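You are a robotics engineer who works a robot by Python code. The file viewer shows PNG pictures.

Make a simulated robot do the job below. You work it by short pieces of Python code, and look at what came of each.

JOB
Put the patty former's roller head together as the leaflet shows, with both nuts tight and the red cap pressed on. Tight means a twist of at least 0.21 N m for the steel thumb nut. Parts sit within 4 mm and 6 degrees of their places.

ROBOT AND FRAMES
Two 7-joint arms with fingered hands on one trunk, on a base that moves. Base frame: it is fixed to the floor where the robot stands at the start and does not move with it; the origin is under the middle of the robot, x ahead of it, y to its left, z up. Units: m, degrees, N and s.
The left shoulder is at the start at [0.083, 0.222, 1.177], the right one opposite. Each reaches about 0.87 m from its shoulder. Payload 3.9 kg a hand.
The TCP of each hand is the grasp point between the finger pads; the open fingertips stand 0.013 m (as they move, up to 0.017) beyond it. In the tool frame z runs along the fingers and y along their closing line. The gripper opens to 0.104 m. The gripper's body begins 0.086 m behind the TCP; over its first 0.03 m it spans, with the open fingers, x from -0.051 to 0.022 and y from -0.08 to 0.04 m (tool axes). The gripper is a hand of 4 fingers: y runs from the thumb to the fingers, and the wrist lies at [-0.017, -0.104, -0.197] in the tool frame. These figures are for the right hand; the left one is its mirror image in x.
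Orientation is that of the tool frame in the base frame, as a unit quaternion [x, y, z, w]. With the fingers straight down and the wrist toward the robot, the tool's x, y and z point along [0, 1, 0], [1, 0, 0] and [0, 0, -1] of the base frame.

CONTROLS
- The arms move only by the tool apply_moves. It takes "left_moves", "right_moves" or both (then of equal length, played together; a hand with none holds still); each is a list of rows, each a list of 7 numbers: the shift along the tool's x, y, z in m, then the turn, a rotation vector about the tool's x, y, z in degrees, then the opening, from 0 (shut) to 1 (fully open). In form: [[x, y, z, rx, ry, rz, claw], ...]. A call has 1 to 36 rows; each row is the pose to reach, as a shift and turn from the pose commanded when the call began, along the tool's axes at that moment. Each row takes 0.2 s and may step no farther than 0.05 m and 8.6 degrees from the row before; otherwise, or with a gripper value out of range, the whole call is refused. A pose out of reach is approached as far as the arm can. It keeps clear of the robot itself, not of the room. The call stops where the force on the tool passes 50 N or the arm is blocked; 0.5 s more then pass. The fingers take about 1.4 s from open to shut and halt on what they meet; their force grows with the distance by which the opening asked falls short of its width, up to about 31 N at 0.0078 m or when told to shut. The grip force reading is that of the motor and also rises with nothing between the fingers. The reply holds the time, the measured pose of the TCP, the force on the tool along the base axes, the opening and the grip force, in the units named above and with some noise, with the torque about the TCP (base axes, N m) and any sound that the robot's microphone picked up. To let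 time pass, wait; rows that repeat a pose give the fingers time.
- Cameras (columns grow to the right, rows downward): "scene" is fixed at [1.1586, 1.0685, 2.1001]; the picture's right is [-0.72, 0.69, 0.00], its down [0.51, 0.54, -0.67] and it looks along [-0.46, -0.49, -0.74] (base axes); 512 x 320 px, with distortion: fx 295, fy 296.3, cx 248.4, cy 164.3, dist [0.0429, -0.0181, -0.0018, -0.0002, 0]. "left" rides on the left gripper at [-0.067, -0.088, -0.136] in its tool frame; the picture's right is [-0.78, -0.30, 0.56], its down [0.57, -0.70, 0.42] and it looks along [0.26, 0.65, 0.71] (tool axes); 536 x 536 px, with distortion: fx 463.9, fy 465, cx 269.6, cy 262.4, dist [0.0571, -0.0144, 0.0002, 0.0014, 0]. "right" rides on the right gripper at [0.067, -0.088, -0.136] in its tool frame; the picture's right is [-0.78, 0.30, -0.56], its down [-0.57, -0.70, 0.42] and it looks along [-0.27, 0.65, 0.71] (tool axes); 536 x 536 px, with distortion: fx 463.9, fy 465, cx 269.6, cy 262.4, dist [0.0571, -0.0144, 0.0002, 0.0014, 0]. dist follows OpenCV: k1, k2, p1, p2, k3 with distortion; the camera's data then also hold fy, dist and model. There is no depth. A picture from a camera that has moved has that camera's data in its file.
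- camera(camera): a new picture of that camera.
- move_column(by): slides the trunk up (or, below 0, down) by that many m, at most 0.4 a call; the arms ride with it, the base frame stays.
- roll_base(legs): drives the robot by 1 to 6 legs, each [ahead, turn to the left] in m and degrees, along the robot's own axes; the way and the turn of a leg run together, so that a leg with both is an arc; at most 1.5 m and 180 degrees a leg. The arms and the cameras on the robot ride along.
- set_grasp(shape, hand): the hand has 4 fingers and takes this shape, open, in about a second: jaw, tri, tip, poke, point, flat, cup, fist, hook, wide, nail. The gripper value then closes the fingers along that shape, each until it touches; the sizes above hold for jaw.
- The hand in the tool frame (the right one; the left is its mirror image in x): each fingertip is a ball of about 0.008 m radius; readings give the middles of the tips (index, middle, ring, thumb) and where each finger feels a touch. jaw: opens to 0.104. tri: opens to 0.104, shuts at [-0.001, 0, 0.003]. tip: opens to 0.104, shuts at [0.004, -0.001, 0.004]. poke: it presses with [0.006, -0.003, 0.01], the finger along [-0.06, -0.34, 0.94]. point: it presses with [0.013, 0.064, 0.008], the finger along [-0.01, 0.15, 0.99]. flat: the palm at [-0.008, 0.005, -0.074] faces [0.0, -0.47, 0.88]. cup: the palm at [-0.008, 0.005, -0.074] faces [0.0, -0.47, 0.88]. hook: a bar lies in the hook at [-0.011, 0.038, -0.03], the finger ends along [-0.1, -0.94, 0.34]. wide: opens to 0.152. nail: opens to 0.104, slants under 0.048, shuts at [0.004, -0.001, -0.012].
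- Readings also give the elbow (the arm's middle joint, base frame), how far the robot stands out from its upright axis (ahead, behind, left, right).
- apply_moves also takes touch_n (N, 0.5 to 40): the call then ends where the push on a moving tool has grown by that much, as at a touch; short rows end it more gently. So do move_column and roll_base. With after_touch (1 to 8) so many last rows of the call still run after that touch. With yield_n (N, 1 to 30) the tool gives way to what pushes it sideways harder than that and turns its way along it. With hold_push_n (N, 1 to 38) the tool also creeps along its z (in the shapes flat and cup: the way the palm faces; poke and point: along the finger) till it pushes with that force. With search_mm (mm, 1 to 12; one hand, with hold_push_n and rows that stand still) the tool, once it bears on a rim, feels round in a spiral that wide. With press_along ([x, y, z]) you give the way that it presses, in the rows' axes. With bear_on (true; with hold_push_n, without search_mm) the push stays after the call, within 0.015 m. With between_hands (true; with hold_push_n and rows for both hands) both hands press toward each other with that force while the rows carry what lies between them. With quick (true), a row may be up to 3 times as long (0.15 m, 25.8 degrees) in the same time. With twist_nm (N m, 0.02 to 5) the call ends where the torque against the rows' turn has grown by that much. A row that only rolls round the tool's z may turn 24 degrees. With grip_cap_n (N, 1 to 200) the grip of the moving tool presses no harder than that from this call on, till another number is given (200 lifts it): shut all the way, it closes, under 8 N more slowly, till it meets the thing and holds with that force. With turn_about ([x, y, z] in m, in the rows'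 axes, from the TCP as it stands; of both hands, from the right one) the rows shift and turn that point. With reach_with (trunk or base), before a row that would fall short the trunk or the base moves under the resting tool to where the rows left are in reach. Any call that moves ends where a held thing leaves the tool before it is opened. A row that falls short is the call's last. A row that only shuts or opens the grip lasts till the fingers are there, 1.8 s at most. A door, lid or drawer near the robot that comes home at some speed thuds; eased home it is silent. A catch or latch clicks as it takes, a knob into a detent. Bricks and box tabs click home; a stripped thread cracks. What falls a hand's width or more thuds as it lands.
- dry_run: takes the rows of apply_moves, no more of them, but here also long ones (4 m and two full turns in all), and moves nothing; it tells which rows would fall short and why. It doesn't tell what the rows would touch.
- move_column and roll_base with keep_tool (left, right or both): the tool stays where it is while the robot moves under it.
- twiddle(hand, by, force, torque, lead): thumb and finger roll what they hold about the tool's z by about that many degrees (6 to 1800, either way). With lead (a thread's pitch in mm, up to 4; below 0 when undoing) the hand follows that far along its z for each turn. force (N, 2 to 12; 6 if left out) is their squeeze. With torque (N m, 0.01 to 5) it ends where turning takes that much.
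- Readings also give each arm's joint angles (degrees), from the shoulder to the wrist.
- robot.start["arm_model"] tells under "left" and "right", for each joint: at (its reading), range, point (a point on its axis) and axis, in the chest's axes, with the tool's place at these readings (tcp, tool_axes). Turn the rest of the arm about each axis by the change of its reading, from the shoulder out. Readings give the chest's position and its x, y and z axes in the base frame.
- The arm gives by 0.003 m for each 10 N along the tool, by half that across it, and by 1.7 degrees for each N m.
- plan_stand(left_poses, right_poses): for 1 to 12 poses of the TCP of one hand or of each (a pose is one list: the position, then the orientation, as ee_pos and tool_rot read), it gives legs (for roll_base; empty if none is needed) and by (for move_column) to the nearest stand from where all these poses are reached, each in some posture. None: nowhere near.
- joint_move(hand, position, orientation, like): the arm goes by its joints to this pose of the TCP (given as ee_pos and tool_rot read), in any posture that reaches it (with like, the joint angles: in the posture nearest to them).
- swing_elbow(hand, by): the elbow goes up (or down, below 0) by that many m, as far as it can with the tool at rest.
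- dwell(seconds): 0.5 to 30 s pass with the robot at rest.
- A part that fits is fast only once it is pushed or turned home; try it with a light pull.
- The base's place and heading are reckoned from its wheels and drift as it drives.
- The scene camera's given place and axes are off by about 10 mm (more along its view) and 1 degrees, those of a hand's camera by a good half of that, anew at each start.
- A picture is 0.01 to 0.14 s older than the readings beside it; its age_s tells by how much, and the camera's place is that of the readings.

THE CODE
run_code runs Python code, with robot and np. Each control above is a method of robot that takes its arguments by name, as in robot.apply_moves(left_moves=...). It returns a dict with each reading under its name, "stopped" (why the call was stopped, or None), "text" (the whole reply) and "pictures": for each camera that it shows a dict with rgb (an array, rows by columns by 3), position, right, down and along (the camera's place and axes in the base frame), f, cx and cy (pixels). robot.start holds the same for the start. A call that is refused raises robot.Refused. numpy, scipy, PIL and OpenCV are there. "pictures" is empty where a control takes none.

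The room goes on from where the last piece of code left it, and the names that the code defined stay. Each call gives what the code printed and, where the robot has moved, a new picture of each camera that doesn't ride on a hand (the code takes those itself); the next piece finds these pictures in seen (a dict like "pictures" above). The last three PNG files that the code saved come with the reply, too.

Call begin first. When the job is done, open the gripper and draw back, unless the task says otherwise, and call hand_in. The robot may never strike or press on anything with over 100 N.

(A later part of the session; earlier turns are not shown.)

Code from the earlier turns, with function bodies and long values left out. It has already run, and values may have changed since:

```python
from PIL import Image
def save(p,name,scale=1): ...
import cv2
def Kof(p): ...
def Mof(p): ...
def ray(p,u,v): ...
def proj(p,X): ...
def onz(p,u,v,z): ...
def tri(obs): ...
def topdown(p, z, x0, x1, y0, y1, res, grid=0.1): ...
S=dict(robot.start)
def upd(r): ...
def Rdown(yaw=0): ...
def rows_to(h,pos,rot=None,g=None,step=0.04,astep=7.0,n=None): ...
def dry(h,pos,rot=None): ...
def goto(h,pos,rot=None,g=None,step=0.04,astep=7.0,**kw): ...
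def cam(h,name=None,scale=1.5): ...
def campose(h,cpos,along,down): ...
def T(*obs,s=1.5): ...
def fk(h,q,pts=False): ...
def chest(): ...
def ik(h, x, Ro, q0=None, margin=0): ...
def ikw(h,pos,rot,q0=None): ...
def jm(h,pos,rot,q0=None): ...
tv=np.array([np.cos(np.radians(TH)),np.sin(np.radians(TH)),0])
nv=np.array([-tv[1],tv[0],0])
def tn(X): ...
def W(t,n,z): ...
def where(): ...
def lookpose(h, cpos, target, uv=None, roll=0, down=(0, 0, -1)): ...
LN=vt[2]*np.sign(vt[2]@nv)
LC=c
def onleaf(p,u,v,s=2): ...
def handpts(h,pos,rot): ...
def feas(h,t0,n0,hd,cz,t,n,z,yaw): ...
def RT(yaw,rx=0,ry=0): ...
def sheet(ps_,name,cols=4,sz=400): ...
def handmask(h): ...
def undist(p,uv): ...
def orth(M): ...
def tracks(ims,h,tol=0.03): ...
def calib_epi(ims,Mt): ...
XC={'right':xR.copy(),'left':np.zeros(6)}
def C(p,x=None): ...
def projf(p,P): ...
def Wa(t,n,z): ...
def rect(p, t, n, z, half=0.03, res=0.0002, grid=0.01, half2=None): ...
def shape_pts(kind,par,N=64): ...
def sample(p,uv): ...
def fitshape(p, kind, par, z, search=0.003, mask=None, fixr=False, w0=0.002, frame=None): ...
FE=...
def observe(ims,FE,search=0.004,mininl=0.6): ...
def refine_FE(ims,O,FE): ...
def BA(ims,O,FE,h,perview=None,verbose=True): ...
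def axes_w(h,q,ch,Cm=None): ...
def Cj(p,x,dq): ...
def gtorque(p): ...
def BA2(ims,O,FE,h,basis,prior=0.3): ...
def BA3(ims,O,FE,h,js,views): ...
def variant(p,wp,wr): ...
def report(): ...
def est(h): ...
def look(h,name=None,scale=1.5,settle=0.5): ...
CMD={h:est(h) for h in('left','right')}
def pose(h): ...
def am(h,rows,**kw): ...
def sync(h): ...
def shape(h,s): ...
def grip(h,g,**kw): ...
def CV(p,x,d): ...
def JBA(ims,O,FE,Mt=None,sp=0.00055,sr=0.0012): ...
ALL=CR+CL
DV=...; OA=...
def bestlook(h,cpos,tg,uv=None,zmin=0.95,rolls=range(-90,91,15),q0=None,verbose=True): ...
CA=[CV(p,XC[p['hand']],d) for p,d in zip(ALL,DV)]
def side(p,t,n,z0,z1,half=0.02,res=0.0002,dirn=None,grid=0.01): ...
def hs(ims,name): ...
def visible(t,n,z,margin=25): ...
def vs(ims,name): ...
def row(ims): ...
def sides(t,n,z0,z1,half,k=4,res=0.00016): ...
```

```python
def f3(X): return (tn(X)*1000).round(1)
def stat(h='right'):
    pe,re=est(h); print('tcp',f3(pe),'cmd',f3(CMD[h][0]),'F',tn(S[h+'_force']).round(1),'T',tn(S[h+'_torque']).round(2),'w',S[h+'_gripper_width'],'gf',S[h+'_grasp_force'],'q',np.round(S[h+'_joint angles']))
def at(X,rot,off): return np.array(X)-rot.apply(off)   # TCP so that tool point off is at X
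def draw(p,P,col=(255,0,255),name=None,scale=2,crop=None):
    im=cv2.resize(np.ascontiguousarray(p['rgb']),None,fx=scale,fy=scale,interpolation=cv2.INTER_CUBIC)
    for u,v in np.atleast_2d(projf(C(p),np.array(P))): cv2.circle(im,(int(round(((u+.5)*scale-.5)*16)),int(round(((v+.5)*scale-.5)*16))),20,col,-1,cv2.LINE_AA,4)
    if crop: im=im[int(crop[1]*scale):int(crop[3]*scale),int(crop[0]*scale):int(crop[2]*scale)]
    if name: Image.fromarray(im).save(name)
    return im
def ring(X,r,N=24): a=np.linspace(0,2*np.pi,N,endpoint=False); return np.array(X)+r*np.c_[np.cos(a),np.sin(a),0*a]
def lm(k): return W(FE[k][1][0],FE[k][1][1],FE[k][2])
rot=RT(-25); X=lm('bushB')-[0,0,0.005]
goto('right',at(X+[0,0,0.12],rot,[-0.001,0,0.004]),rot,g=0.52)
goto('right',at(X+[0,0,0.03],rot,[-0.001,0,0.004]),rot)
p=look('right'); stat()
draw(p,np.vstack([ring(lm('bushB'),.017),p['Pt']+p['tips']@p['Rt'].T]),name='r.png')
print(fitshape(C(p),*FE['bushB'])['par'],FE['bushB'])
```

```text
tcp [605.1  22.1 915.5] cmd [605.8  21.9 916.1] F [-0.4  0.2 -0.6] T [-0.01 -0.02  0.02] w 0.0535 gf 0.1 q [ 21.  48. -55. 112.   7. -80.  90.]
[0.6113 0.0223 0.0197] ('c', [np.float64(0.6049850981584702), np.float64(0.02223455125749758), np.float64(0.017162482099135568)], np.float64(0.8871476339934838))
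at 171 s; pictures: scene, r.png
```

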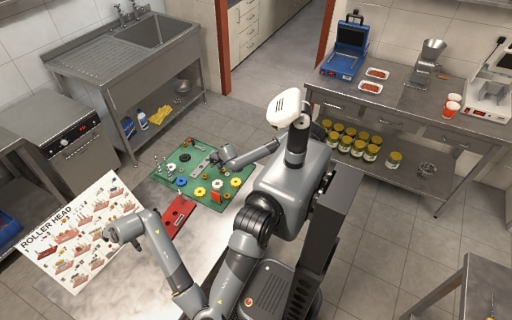

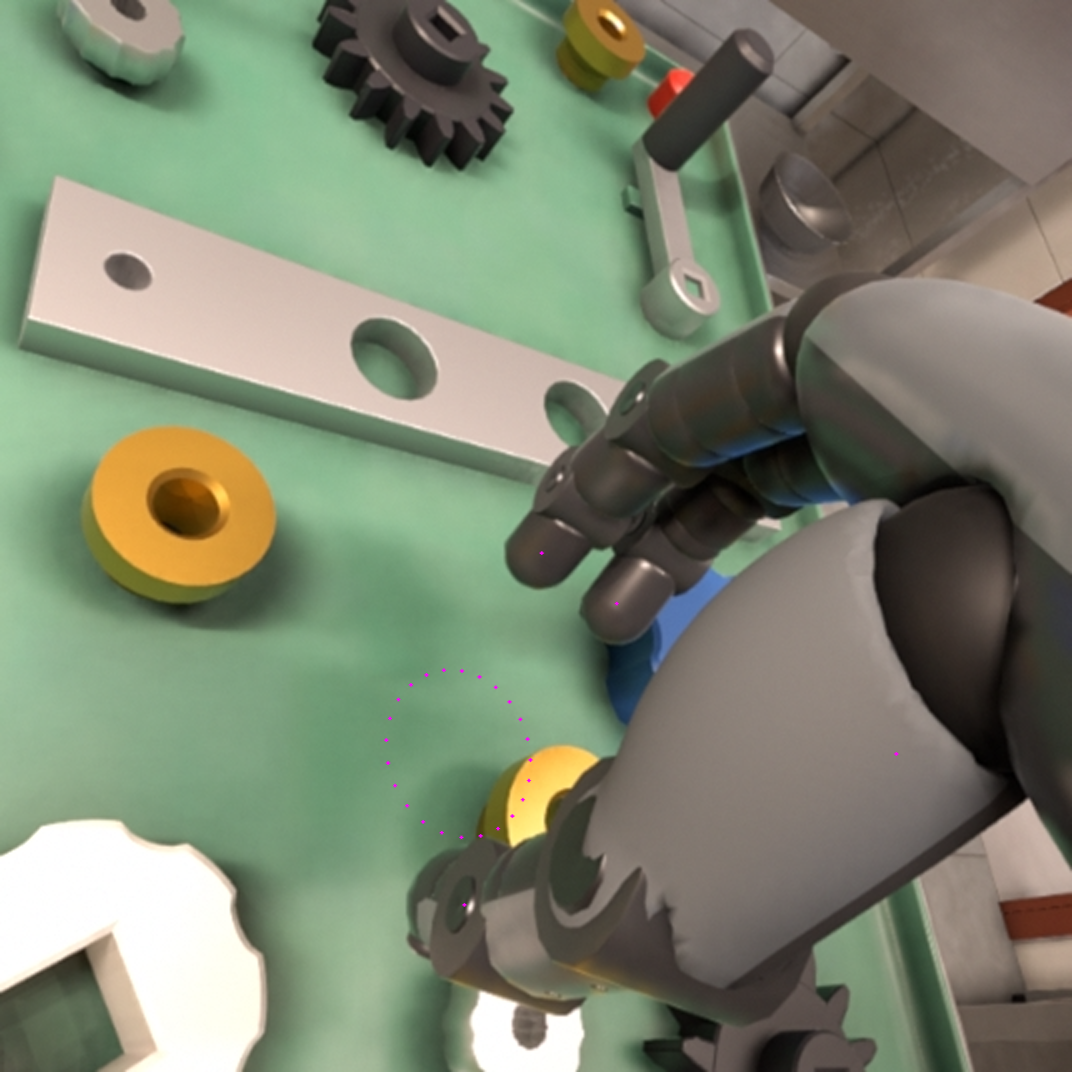

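```python
draw(p,np.vstack([ring(lm(k),FE[k][1][2]) for k in FE]),name='r.png')
print(S['text'])
print([(i,o[3]) for o in OA for i in [o[0]] if o[1]=='bushB'])
```

```text
clock: 171.0
left_ee_pos: [1.1284, 0.4127, 1.139]
left_tool_rot: [0.99, 0.142, 0.0, -0.001]
left_force: [-1.2, -0.1, -0.4]
left_mean force: [0.15, -0.02, -0.13]
left_torque: [0.02, 0.04, 0.0]
left_gripper_width: 0.1039
left_grasp_force: 0.0
left_shape: jaw
left_fingertips: [[-0.0123, 0.0593, 0.0028], [0.0112, 0.0587, 0.004], [0.0346, 0.0599, -0.0005], [-0.0005, -0.0597, 0.0004]]
left_joint angles: [-6.9, 53.9, 18.0, 130.8, 52.4, -84.8, 20.4]
left_elbow: [1.0655, 0.8246, 1.1676]
right_ee_pos: [0.5744, 0.1907, 0.9162]
right_tool_rot: [0.997, -0.077, 0.001, -0.002]
right_force: [-0.4, 0.1, -0.6]
right_mean force: [0.26, -0.3, 0.01]
right_torque: [0.0, -0.02, 0.02]
right_gripper_width: 0.0535
right_grasp_force: 0.1
right_shape: tri
right_fingertips: [[0.0097, 0.0341, 0.0039], [-0.0109, 0.0354, 0.0041], [-0.0297, -0.007, -0.0542], [-0.0002, -0.0362, 0.0029]]
right_joint angles: [20.7, 48.2, -54.9, 111.6, 6.8, -80.1, 89.9]
right_elbow: [0.2612, 0.453, 1.1436]
trunk travel left (down, up): [-0.785, 0.155]
robot x, y, heading: [0.6044, 0.7487, -72.6]
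stands out: [0.587, 0.242, 0.54, 0.49]
chest position: [0.6045, 0.7507, 1.3307]
chest axes: [[0.2979, -0.9546, -0.0002], [0.9546, 0.2979, -0.0001], [0.0002, -0.0001, 1.0]]
[(0, array([0.6053, 0.0219, 0.0171])), (1, array([0.6049, 0.0228, 0.0172])), (2, array([0.6053, 0.0217, 0.0172])), (3, array([0.605 , 0.0225, 0.0172])), (4, array([0.6046, 0.0217, 0.0172])), (23, array([0.6041, 0.0215, 0.0171])), (25, array([0.6048, 0.0225, 0.017 ]))]
at 171 s; pictures: r.png
```

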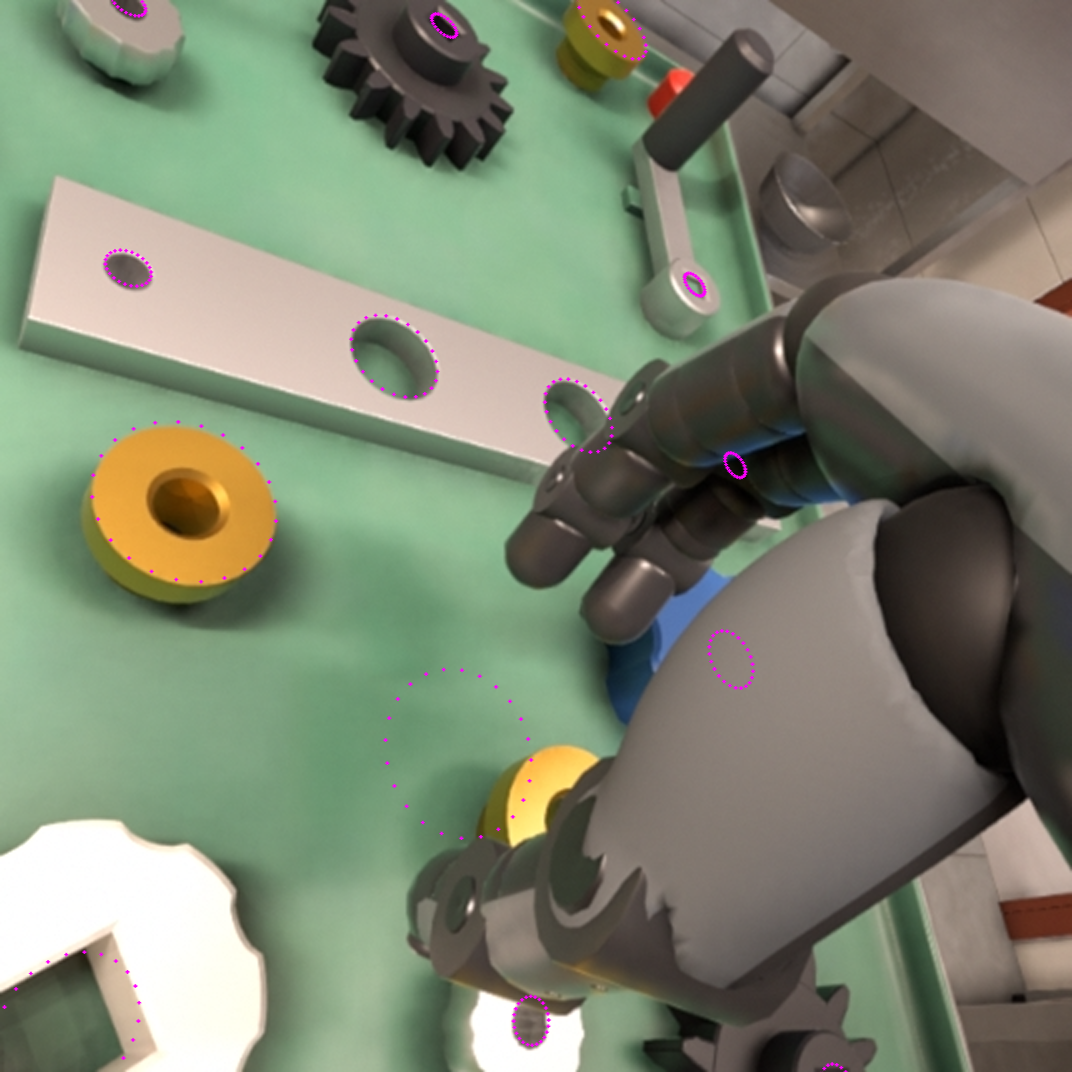

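```python
pR0=p
goto('right',CMD['right'][0]+[0,0,0.07],step=0.01)
goto('right',CMD['right'][0]+W(-0.03,0.02,0),step=0.01)
p=look('right'); stat()
draw(p,np.vstack([ring(lm(k),FE[k][1][2]) for k in FE]),name='r.png')
```

```text
tcp [575.8  42.  985.8] cmd [575.9  42.  985.8] F [-0.1  0.7 -0.9] T [0.01 0.03 0.  ] w 0.0535 gf 0.1 q [ 18.  58. -47. 125.  14. -86.  88.]
at 175 s; pictures: scene, r.png
```

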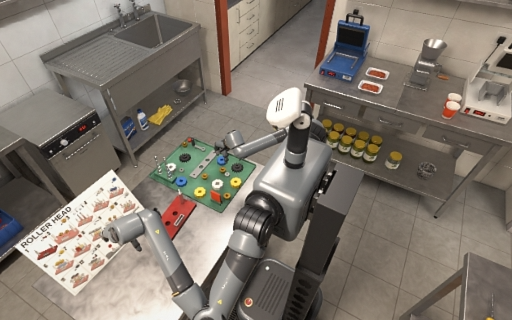

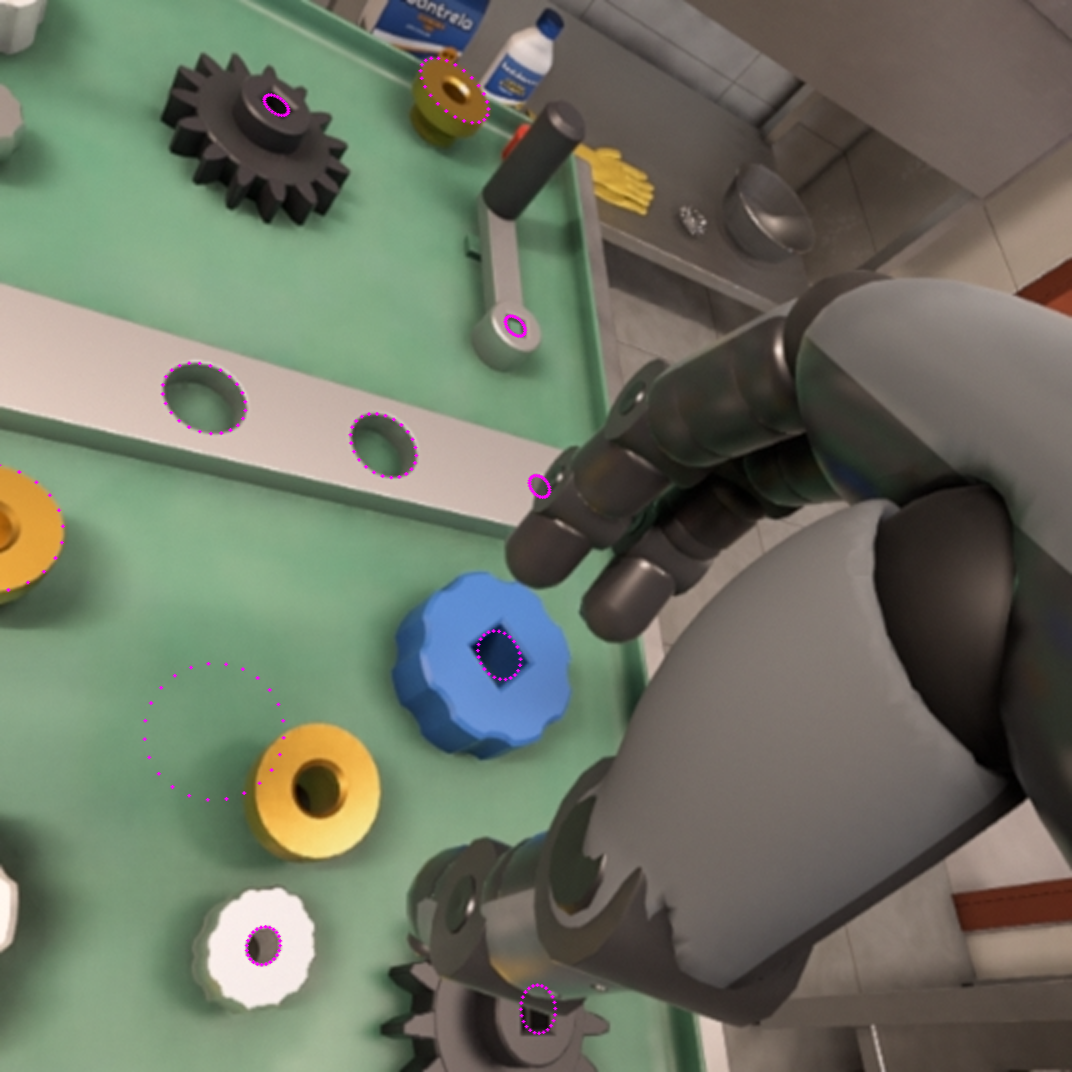

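```python
def mask_for(p):
    m=handmask(p['hand']).copy(); cp=C(p)
    for tip in p['tips']:
        for k in np.linspace(0,1,6):
            P=p['Pt']+p['Rt']@(tip*(1-k)+k*np.array([tip[0],tip[1]*1.2+np.sign(tip[1])*0.01,-0.04])); u,v=projf(cp,P); cv2.circle(m,(int(u),int(v)),int(464*0.0105/np.linalg.norm(P-cp['position'])),0,-1)
    return m
def remeasure(p,k,guess=None,search=0.004,setit=True):
    kind,par,z=FE[k]; par=list(par)
    if guess is not None: par[:2]=tn(onz(C(p),guess[0],guess[1],z))[:2]
    r=fitshape(C(p),kind,par,z,search,mask_for(p))
    if r is None: print(k,'not seen'); return None
    print(k,(r['par'][:3]*1000).round(1),r['par'][3:].round(1),'inl',r['inl'],'shift',((r['par'][:2]-FE[k][1][:2])*1000).round(1))
    if setit and r['inl']>0.55: FE[k]=(kind,list(r['par']),z)
    return r
remeasure(p,'bushB',(317/2,790/2)); remeasure(p,'nut1',setit=False); remeasure(p,'blue2',setit=False)
rot=RT(25); X=lm('bushB')-[0,0,0.005]
for k in ('nut1','blue2','gear1','bushA'): print(k,(rot.inv().apply(lm(k)-X)*1000).round(0))
rot=RT(-40)
for k in ('nut1','blue2','gear1','bushA'): print(k,(rot.inv().apply(lm(k)-X)*1000).round(0))
rot=RT(45)
for k in ('nut1','blue2','gear1','bushA'): print(k,(rot.inv().apply(lm(k)-X)*1000).round(0))
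```

```text
bushB [577.   34.8  17. ] [] inl 1.0 shift [-27.9  12.6]
nut1 [586.2  71.    4.1] [] inl 1.0 shift [-0.   0.1]
blue2 [518.1 -11.6   8. ] [40.3] inl 1.0 shift [-0.2  0.1]
nut1 [ 24. -29.   2.]
blue2 [-73.  17.  -3.]
gear1 [-35. -75.  -8.]
bushA [56. 87. -5.]
nut1 [-16. -34.   2.]
blue2 [-15.  73.  -3.]
gear1 [-83.   0.  -8.]
bushA [103. -14.  -5.]
nut1 [ 32. -19.   2.]
blue2 [-74.  -9.  -3.]
gear1 [ -7. -82.  -8.]
bushA [ 23. 101.  -5.]
at 175 s; pictures: none, as the robot has not moved
```

```python
print('A'); o=bestlook('left',W(1.22,0.14,1.06),W(0.95,0.0,0.97),uv=(390,240),zmin=0.9,rolls=range(-90,121,15))
print('B'); o=bestlook('left',W(1.12,0.25,1.05),W(0.95,0.0,0.96),uv=(390,240),zmin=0.9,rolls=range(-90,121,15))
```

```text
A
-45 [1.0948 0.0743 0.954 ] z [-0.94  0.17 -0.3 ] y [-0.17 -0.99 -0.02] [ -0.  46.  -2.  79. 125. -68. -14.] 39 0.906
-30 [1.1016 0.0599 0.9562] z [-0.89  0.15 -0.44] y [-0.25 -0.95  0.17] [  4.  47.  -2.  76. 125. -70. -28.] 39 0.924
-15 [1.1068 0.046  0.9622] z [-0.82  0.1  -0.57] y [-0.35 -0.87  0.34] [  6.  46.  -1.  75. 123. -72. -40.] 41 0.932
0 [1.1101 0.0334 0.9717] z [-0.74  0.02 -0.67] y [-0.46 -0.75  0.48] [  7.  44.   3.  76. 119. -74. -51.] 41 0.931
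15 [1.1113 0.0232 0.9841] z [-0.66 -0.08 -0.75] y [-0.57 -0.59  0.57] [ 10.  55.  -9.  77. 133. -67. -69.] 31 0.936
30 [1.1103 0.0159 0.9984] z [-0.58 -0.21 -0.79] y [-0.67 -0.41  0.61] [  8.  55.  -5.  82. 129. -68. -79.] 35 0.947
45 [1.1072 0.0122 1.0137] z [-0.51 -0.34 -0.79] y [-0.77 -0.23  0.6 ] [  7.  59.  -7.  86. 132. -64. -92.] 32 0.963
60 [1.1021 0.0121 1.0289] z [-0.45 -0.48 -0.75] y [-0.84 -0.04  0.53] [  4.  54.   1.  93. 124. -66. -99.] 40 0.983
75 [1.0955 0.0158 1.0431] z [-0.41 -0.61 -0.68] y [-0.9   0.13  0.42] [   0.   58.    1.   99.  126.  -63. -113.] 38 1.006
90 [1.0877 0.0229 1.0552] z [-0.39 -0.72 -0.58] y [-0.92  0.28  0.27] [  -4.   59.    3.  105.  125.  -60. -125.] 39 1.03
105 [1.0794 0.0331 1.0644] z [-0.38 -0.81 -0.45] y [-0.92  0.39  0.09] [  -8.   51.   10.  111.  116.  -64. -134.] 33 1.053
120 [1.071  0.0456 1.0702] z [-0.4  -0.86 -0.31] y [-0.88  0.45 -0.11] [ 24.  98. -68. 112.  16.  42. -41.] 32 1.047
B
-30 [1.054  0.1234 0.9459] z [-0.85 -0.29 -0.44] y [ 0.23 -0.96  0.17] [-29.  29.   7. 114. 102. -39. -12.] 30 0.914
-15 [1.0652 0.1136 0.952 ] z [-0.77 -0.3  -0.57] y [ 0.11 -0.93  0.34] [-28.  31.   8. 114. 103. -39. -24.] 30 0.922
0 [1.074  0.1041 0.9615] z [-0.66 -0.33 -0.67] y [-0.05 -0.88  0.48] [-27.  36.   8. 116. 105. -37. -36.] 28 0.92
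15 [1.0799 0.0957 0.9738] z [-0.54 -0.39 -0.75] y [-0.22 -0.79  0.57] [-27.  38.   8. 118. 102. -37. -46.] 26 0.926
30 [1.0825 0.0888 0.9881] z [-0.41 -0.46 -0.79] y [-0.4  -0.69  0.61] [-26.  39.   9. 121.  99. -37. -55.] 23 0.937
45 [1.0815 0.084  1.0034] z [-0.29 -0.54 -0.79] y [-0.57 -0.56  0.6 ] [-27.  40.   9. 125.  95. -36. -64.] 19 0.953
60 [1.0771 0.0815 1.0187] z [-0.17 -0.64 -0.75] y [-0.73 -0.44  0.53] [-29.  47.   7. 129.  93. -30. -72.] 15 0.973
75 [1.0695 0.0816 1.0328] z [-0.07 -0.73 -0.68] y [-0.85 -0.31  0.42] [-31.  56.   4. 133.  90. -22. -79.] 11 0.996
90 [1.0593 0.0842 1.0449] z [ 0.   -0.82 -0.58] y [-0.94 -0.19  0.27] [-33.  74.  -8. 135.  46.   0. -48.] 9 1.019
105 [1.0471 0.0891 1.0542] z [ 0.05 -0.89 -0.45] y [-0.99 -0.09  0.09] [-33.  69. -12. 131.  -2.   3. -20.] 13 1.043
120 [1.0338 0.0961 1.0599] z [ 0.06 -0.95 -0.31] y [-0.99 -0.02 -0.11] [-34.  67. -14. 135.  -1.  -1. -40.] 9 1.036
at 175 s; pictures: none, as the robot has not moved
```

```python
shape('left','fist')
pos,rot=lookpose('left',W(1.30,0.17,1.08),W(0.95,0.02,1.03),uv=(390,250),roll=15); hp=handpts('left',pos,rot); print(tn(pos),((hp-LC)@LN).min(),ikw('left',pos,rot,S['left_joint angles']))
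goto('left',pos,rot,step=0.025); OBS_A=(pos,rot)
goto('right',CMD['right'][0]+[0,0,0.08],step=0.025)
goto('right',W(0.90,0.03,1.06),RT(-15),g=0.55,step=0.03)
H1=look('left','l1.png'); H1['other']=look('right',settle=0)
goto('right',W(0.90,0.03,1.06),RT(75),step=0.03)
H2=look('left','l2.png'); H2['other']=look('right',settle=0); stat(); stat('left')
```

```text
[1.1723 0.0578 1.0319] 0.15324798999853623 (array([  9.1913,  54.5208,   2.6269,  66.4784, 138.7747, -87.1314, -72.3293]), np.float64(0.0006088860292053881), np.float64(25.225333294039388))
tcp [ 898.9   29.7 1060.7] cmd [ 899.7   29.9 1060.1] F [-0.5 -0.2 -1.2] T [-0.01 -0.03 -0.03] w 0.0571 gf 0.1 q [ 61.  35. -64. 104.  68. -56.   3.]
tcp [1172.6   56.9 1032.2] cmd [1172.4   57.8 1031.9] F [0.3 0.3 0.8] T [-0.03 -0.   -0.01] w 0.0 gf 0.0 q [  12.   36.   27.   70.  112. -100.  -62.]
at 187 s; pictures: scene, l1.png, l2.png
```

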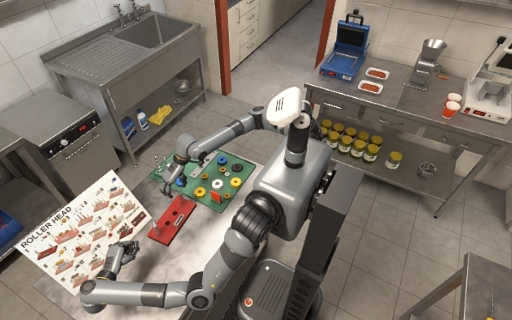

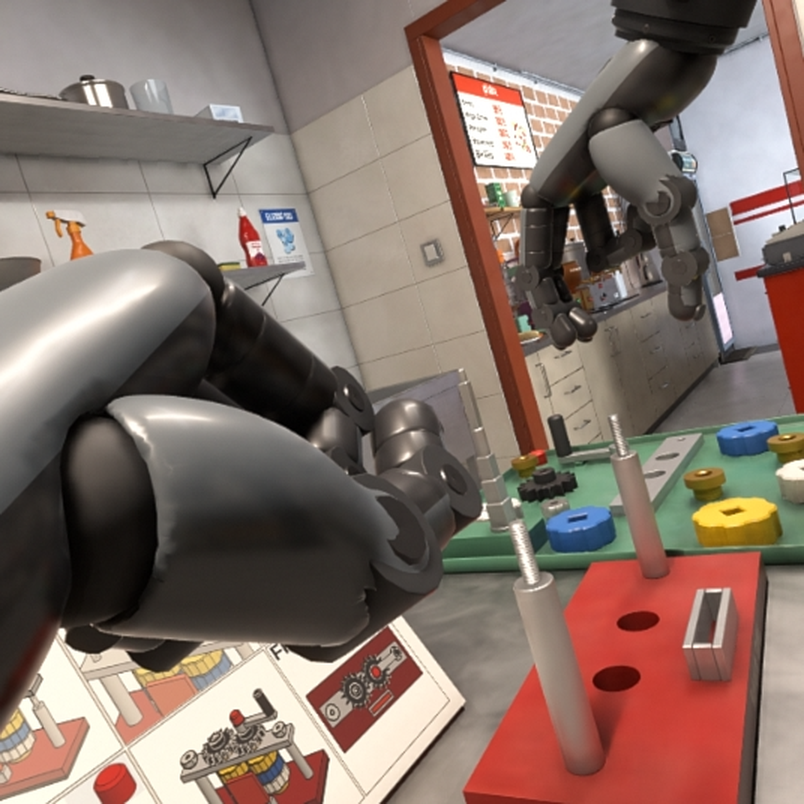

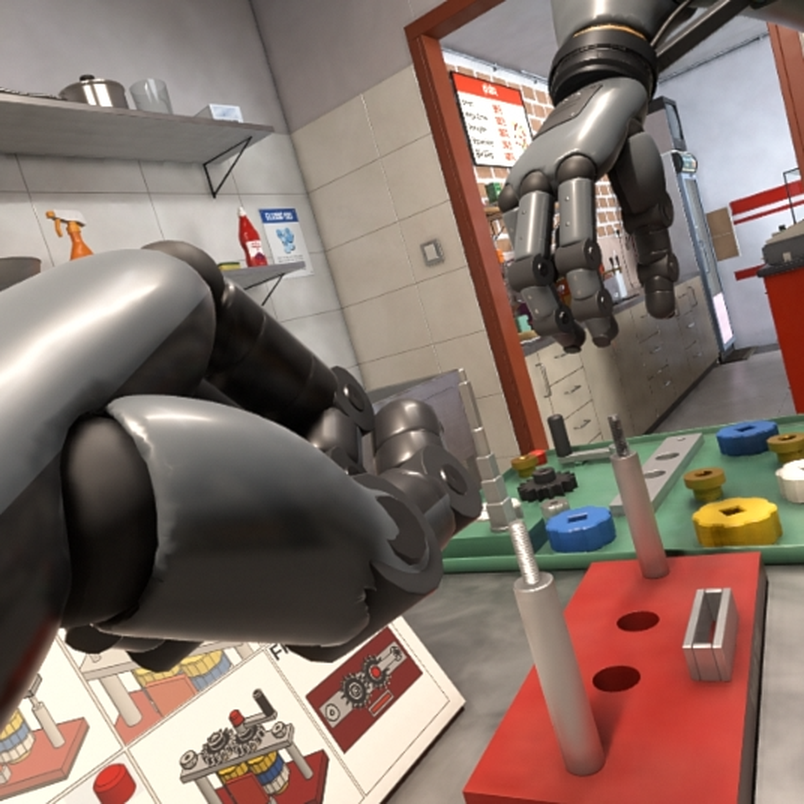

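```python
def toolview(p,o,ax,off=0,lo=-0.11,hi=0.11,res=0.0004):
    ss=np.arange(lo,hi,res); zs=np.arange(-0.22,0.03,res); ZZ,SS=np.meshgrid(zs,ss,indexing='ij'); P=np.zeros(ZZ.shape+(3,)); P[...,ax]=SS;P[...,2]=ZZ;P[...,1-ax]=off
    uv=projf(C(p),o['Pt']+P@o['Rt'].T).astype('f4'); im=cv2.remap(np.ascontiguousarray(p['rgb']),uv[...,0],uv[...,1],cv2.INTER_CUBIC)
    for g in np.arange(-0.2,0.021,0.02):
        i=int(round((g+0.22)/res)); cv2.putText(im,'%d'%round(g*1000),(0,i+4),0,0.4,(0,255,255),1)
        for s in np.arange(-0.1,0.101,0.02):
            j=int(round((s-lo)/res)); cv2.circle(im,(j,i),1,(255,0,255),-1); 
            if g<-0.19: cv2.putText(im,'%d'%round(s*1000),(j-10,20),0,0.4,(0,255,255),1)
    return im
goto('right',W(0.90,0.03,1.06),RT(109),step=0.03)
H2=look('left'); H2['other']=look('right',settle=0)
goto('right',W(0.90,0.03,1.06),RT(19),step=0.03)
H1=look('left'); H1['other']=look('right',settle=0); stat()
hs([toolview(H1,H1['other'],1,0.01),toolview(H2,H2['other'],0,0.02)],'m1.png')
```

```text
tcp [ 899.8   30.1 1058.6] cmd [ 899.9   30.1 1059.7] F [-0.2 -0.7 -0.2] T [0.02 0.   0.02] w 0.0571 gf 0.1 q [ 56.  26. -69. 108.  27. -82.  70.]
at 193 s; pictures: scene, m1.png
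```

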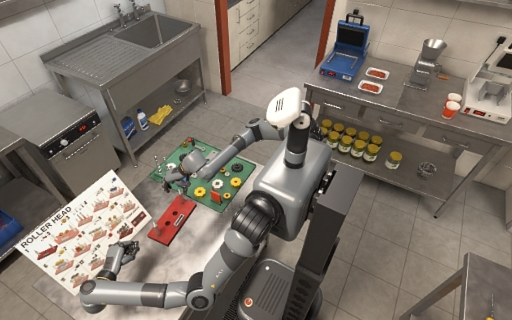

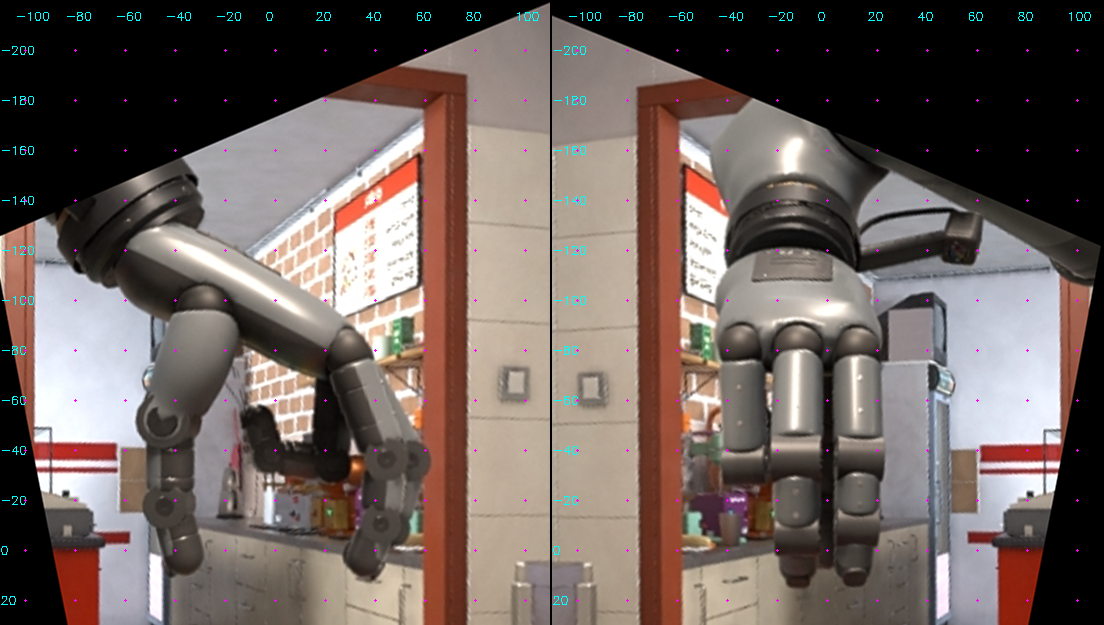

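```python
hs([np.vstack([rect(CA[i],0.948,0.047,z,0.045,0.0002,0.01,0.02) for i in (12,15,16,17,18)]) for z in (0.896,0.900,0.904)],'m1.png')
```

```text
at 193 s; pictures: m1.png
```

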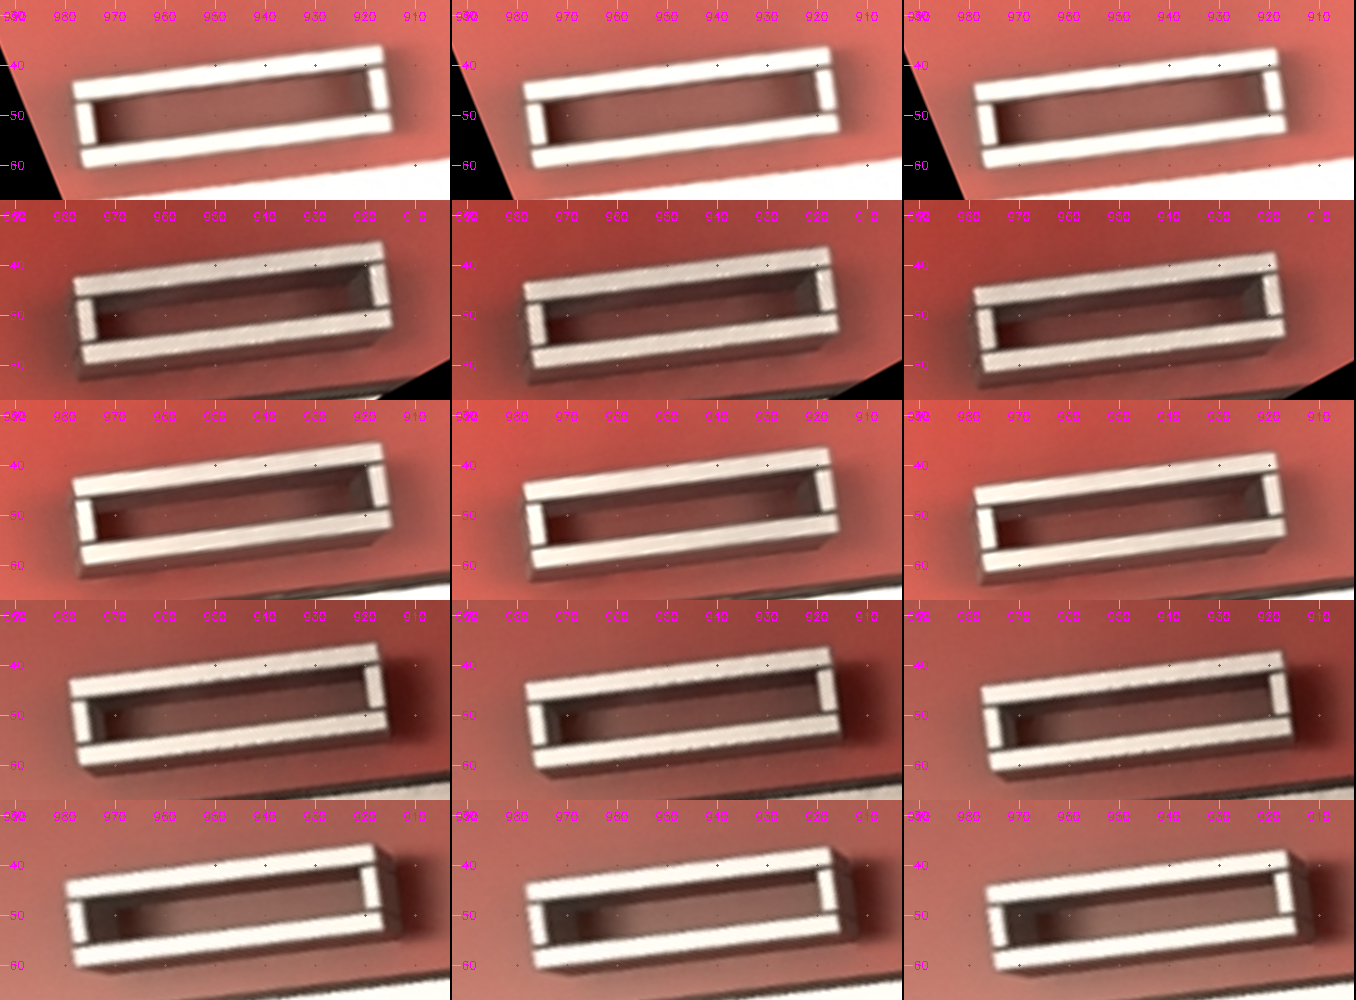

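```python
shape('left','jaw')
GC=np.array([-0.001,0,0.004])
def hover(h,X,rot,dz,g=None,off=GC,step=0.03,**kw): return goto(h,at(np.array(X)+[0,0,dz],rot,off),rot,g=g,step=step,**kw)
rot=RT(30)
hover('right',lm('bushB'),rot,0.17,g=0.48)
hover('right',lm('bushB'),rot,0.045,step=0.015)
p=look('right'); remeasure(p,'bushB')
draw(p,np.vstack([ring(lm(k),FE[k][1][2]) for k in FE]),name='r.png',scale=1.5); stat()
```

```text
bushB [576.9  35.8  16.9] [] inl 0.890625 shift [-0.1  1. ]
tcp [576.8  36.3 935.7] cmd [577.6  35.6 936. ] F [-0.1 -0.1 -0.5] T [ 0.    0.   -0.01] w 0.05 gf 0.0 q [ 24.  74. -57. 119.  36. -36.  38.]
at 199 s; pictures: scene, r.png
```

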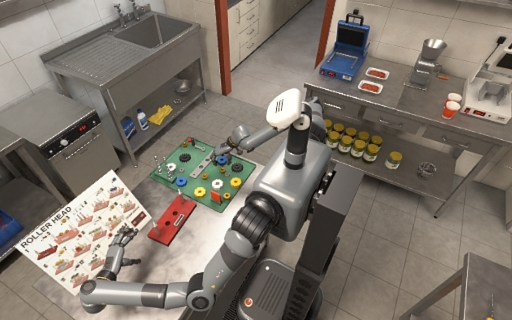

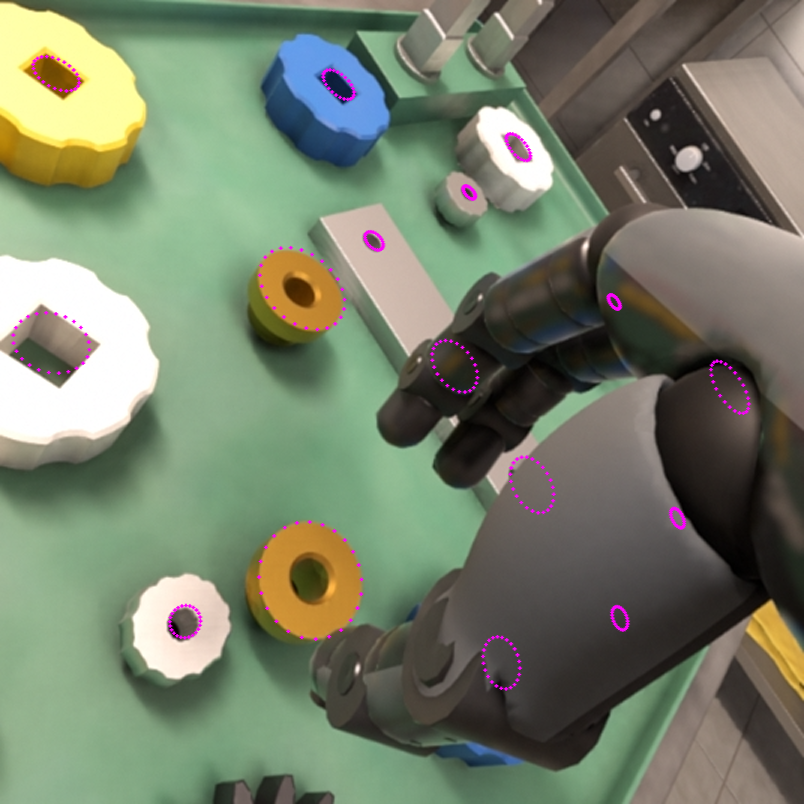

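```python
r=hover('right',lm('bushB')+W(0,-0.0004,0),rot,-0.004,step=0.008,touch_n=3); stat()
r=grip('right',0.0,grip_cap_n=15); stat(); print([l for l in r['text'].split('\n') if l.startswith('right')and('tip' in l or 'touch' in l or 'feel' in l)])
p=look('right','r.png')
goto('right',CMD['right'][0]+[0,0,0.04],step=0.01); stat()
p=look('right','r2.png')
```

```text
tcp [577.2  36.5 887.9] cmd [577.6  36.1 887.4] F [ 0.5 -0.4 -0.3] T [0.02 0.01 0.02] w 0.05 gf 0.0 q [ 21.  68. -59. 112.  31. -33.  37.]
tcp [577.3  36.4 887.9] cmd [577.5  36.2 887.5] F [0.2 0.  0. ] T [-0.01 -0.03 -0.02] w 0.0264 gf 9.3 q [ 21.  68. -59. 112.  31. -33.  37.]
['right_fingertips: [[0.0068, 0.018, 0.0036], [-0.0105, 0.0195, 0.0036], [-0.0304, -0.0074, -0.0549], [0.0003, -0.0239, 0.0023]]', 'right_touch: [[0.0053, 0.013, 0.0043], [-0.0098, 0.0133, 0.0045], -, [-0.001, -0.0175, 0.0029]]']
tcp [576.4  36.4 927.4] cmd [577.2  36.2 927.5] F [ 0.3 -0.4 -1.3] T [-0.02 -0.   -0.01] w 0.0233 gf 14.6 q [ 23.  73. -57. 118.  36. -36.  37.]
at 208 s; pictures: scene, r.png, r2.png
```

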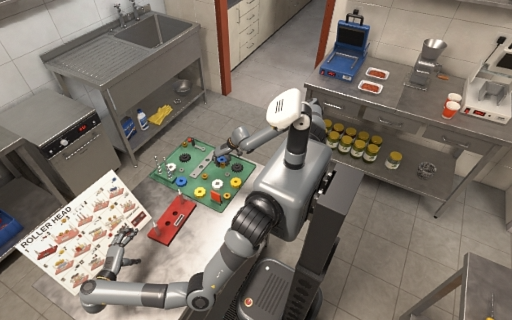

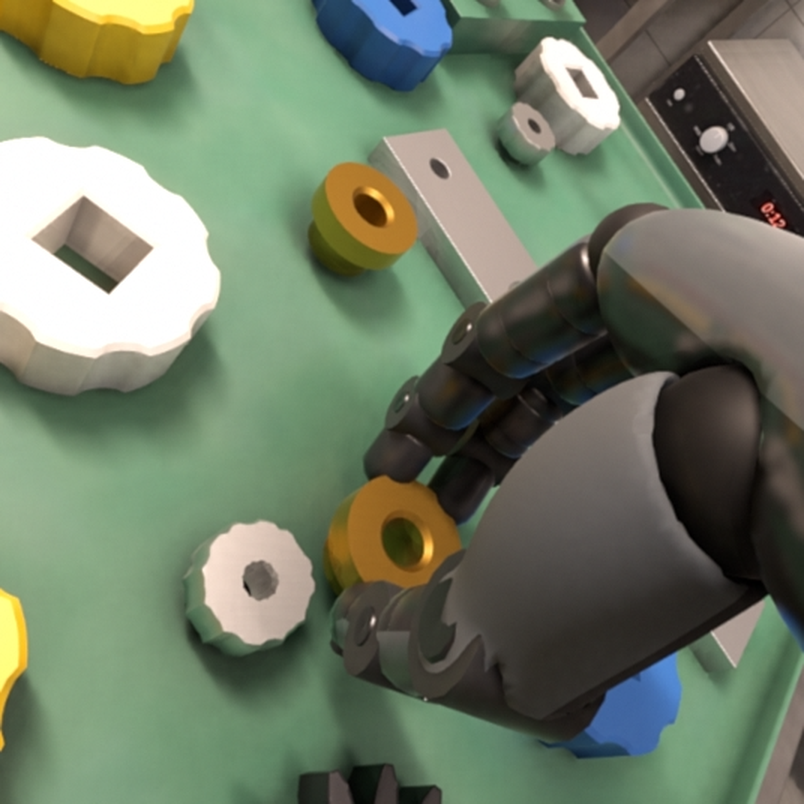

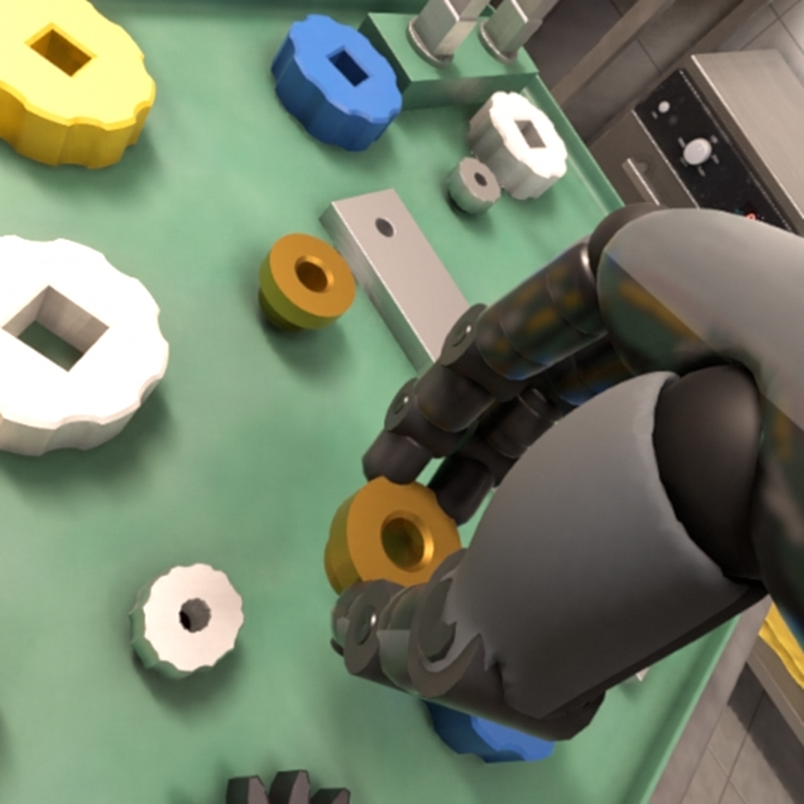

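```python
def toolfit(p,kind,par,z,search=0.003,mask=None,Rp=None,**kw):
    Rp=np.eye(3) if Rp is None else Rp
    F=lambda A: p['Pt']+(np.stack([A[...,0],A[...,1],0*A[...,0]],-1)@Rp.T+np.array([0,0,z]))@p['Rt'].T
    return fitshape(C(p),kind,par,0,search,mask,frame=F,**kw)
def crop(p,X,half=70,scale=4,P=None):
    u,v=projf(C(p),np.array(X)); u=int(np.clip(u,half,536-half));v=int(np.clip(v,half,536-half))
    return draw(p,P if P is not None else [X],scale=scale,crop=(u-half,v-half,u+half,v+half))
goto('right',CMD['right'][0]+[0,0,0.12],step=0.025)
rot=RT(7)
hover('right',lm('h2'),rot,0.17,step=0.03)
hover('right',lm('h2'),rot,0.06,step=0.02)
p=look('right'); pl_=look('left',settle=0); stat()
for r0 in (0.0077,0.017):
    r=toolfit(p,'c',[-0.001,-0.002,r0],0.0005,mask=handmask('right') if r0>0.01 else None,w0=0.001); print(r['par']*1000,r['inl'])
remeasure(p,'h2',setit=False);remeasure(p,'h1',setit=False);remeasure(pl_,'h2',setit=False);remeasure(pl_,'h1',setit=False)
c=tn(p['Pt']+p['Rt']@np.r_[r['par'][:2],0.0005]); print(c)
hs([draw(p,ring(W(*c),.017),scale=1.5),side(C(pl_),c[0],c[1],0.87,0.99,0.04,0.00015)],'m1.png')
```

```text
tcp [983.    6.  946.2] cmd [983.7   6.  945.7] F [ 0.4  1.2 -1.1] T [-0.01  0.02 -0.01] w 0.0231 gf 15.1 q [ 58.   4. -79.  73.  20. -74.  85.]
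[-2.0885 -1.5714  7.6557] 0.96875
[-1.3533 -1.6126 16.3227] 0.515625
h2 [982.1   6.5  12.2] [] inl 1.0 shift [-0.1  0.2]
h1 not seen
h2 [982.1   5.7  12.1] [] inl 1.0 shift [-0.2 -0.5]
h1 [922.3  -1.4  12.2] [] inl 1.0 shift [-0.5 -0.5]
[0.9817 0.0076 0.9456]
at 218 s; pictures: scene, m1.png
```

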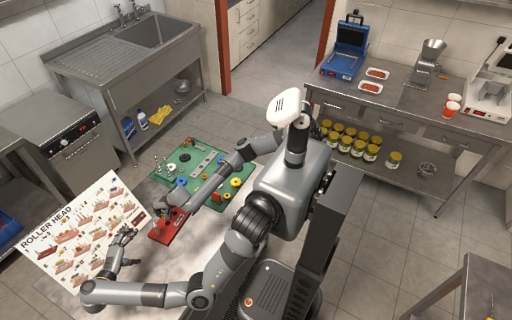

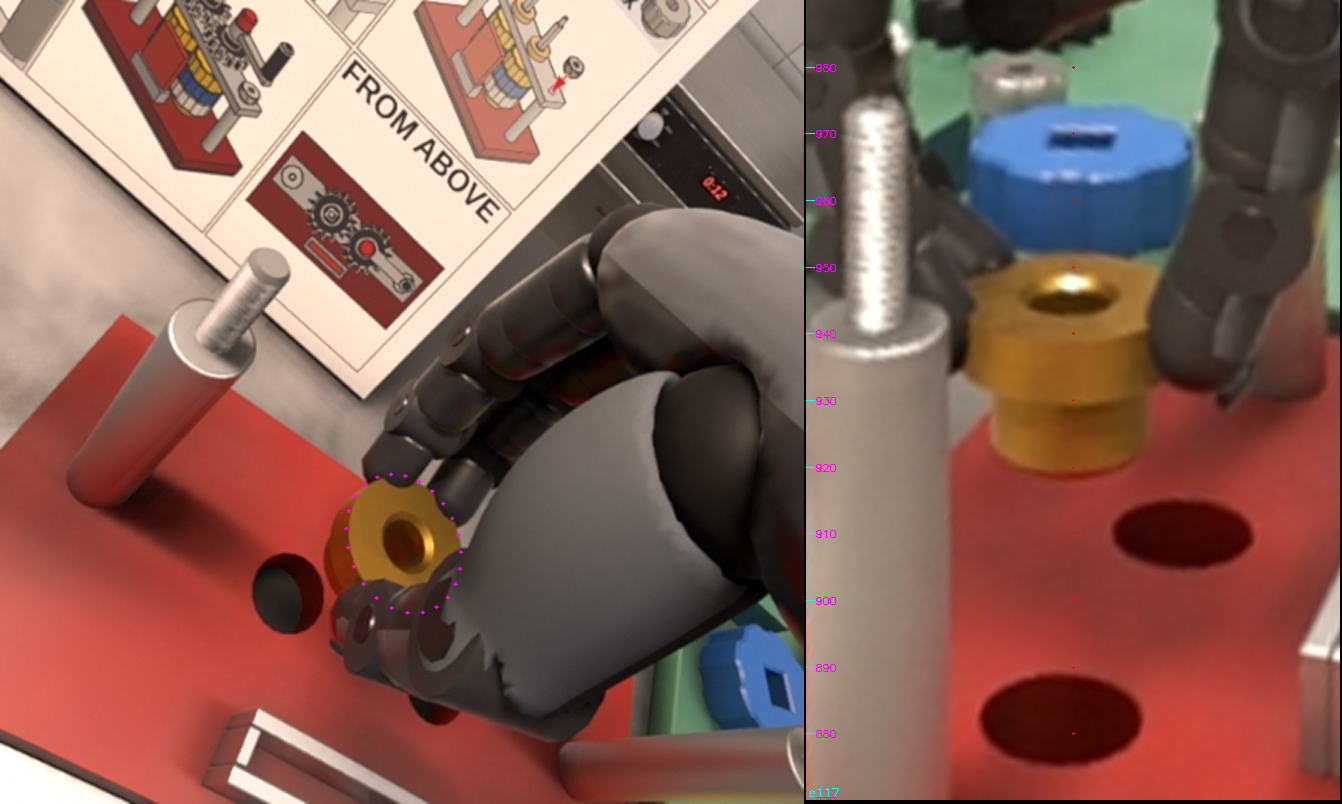

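```python
OFF=np.array([-0.002,-0.0015,0.0005])
def partpos(p=None,off=None,h='right'):
    off=OFF if off is None else off
    if p is not None: return p['Pt']+p['Rt']@off
    pe,re=est(h); return pe+re.apply(off)
hover('right',lm('h2'),rot,0.022+0.005,off=OFF,step=0.012)
p=look('right'); pl_=look('left',settle=0); print(f3(partpos(p)),f3(lm('h2')))
im1=side(C(pl_),*FE['h2'][1][:2],0.87,0.93,0.04,0.00015)
r=hover('right',lm('h2'),rot,0.0125,off=OFF,step=0.003,touch_n=3); stat(); print(f3(partpos()))
pl_=look('left'); hs([im1,side(C(pl_),*FE['h2'][1][:2],0.87,0.93,0.04,0.00015)],'m1.png')
```

```text
[982.3   5.7 909.9] [982.3   6.2 882. ]
tcp [984.1   4.4 894.8] cmd [984.4   4.8 894.9] F [ 0.5 -0.1 -0.2] T [-0.02 -0.02  0.02] w 0.0231 gf 15.3 q [ 56.   0. -83.  64.  18. -67.  87.]
[982.    5.6 894.3]
at 224 s; pictures: scene, m1.png
```

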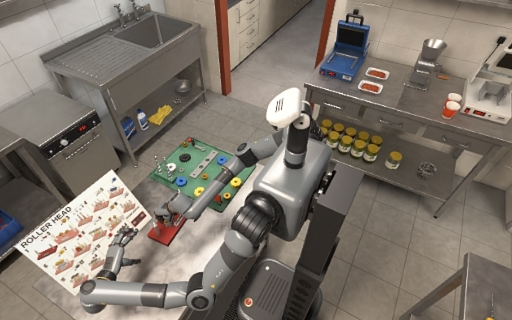

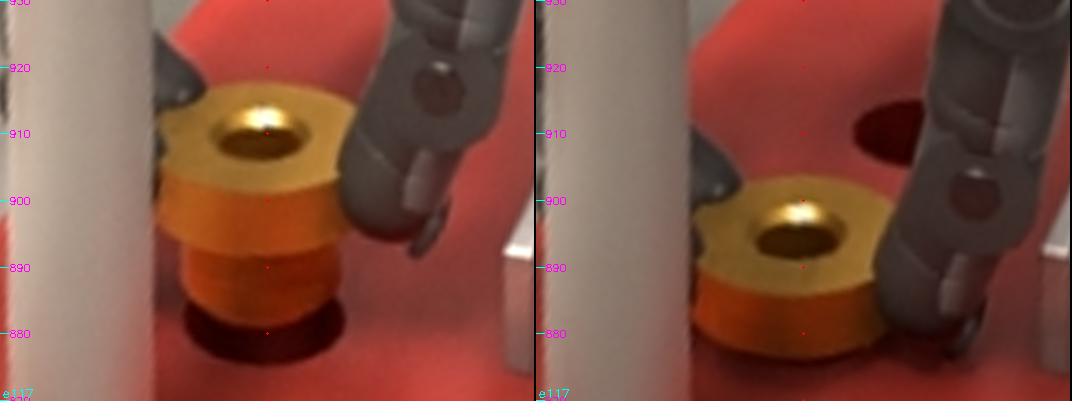

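```python
r=hover('right',lm('h2'),rot,0.009,off=OFF,step=0.002,touch_n=3); stat(); print(f3(partpos()))
grip('right',0.36); stat()
goto('right',CMD['right'][0]+[0,0,0.03],step=0.008); 
goto('right',CMD['right'][0]+[0,0,0.05],step=0.02)
p=look('right'); pl_=look('left',settle=0)
for pp in (p,pl_):
    r=fitshape(C(pp),'c',[.9823,.0062,.017],0.892,0.002,mask_for(pp)); print(r['par']*1000,r['inl'])
hs([draw(p,ring(W(.9823,.0062,.892),.017),scale=1.5),side(C(pl_),*FE['h2'][1][:2],0.87,0.93,0.04,0.00015)],'m1.png')
```

```text
STOP: stopped in row 2 (right hand): the force on the tool changed by as much as was asked; the commanded pose now lies on the row's line, as far along as the tool got
tcp [984.2   4.1 894.5] cmd [984.2   4.1 894.5] F [-1.6  0.5 -0.1] T [-0.03  0.02  0.03] w 0.0231 gf 14.9 q [ 56.   0. -83.  64.  18. -67.  87.]
[982.    5.3 894. ]
tcp [983.9   4.6 894.2] cmd [984.1   4.2 894.4] F [0.2 0.5 0.8] T [ 0.02  0.02 -0.02] w 0.0396 gf 1.2 q [ 56.   0. -83.  64.  18. -67.  87.]
[982.3728   6.0319  16.9669] 1.0
[982.9475   5.7985  16.9065] 1.0
at 231 s; pictures: scene, m1.png
```

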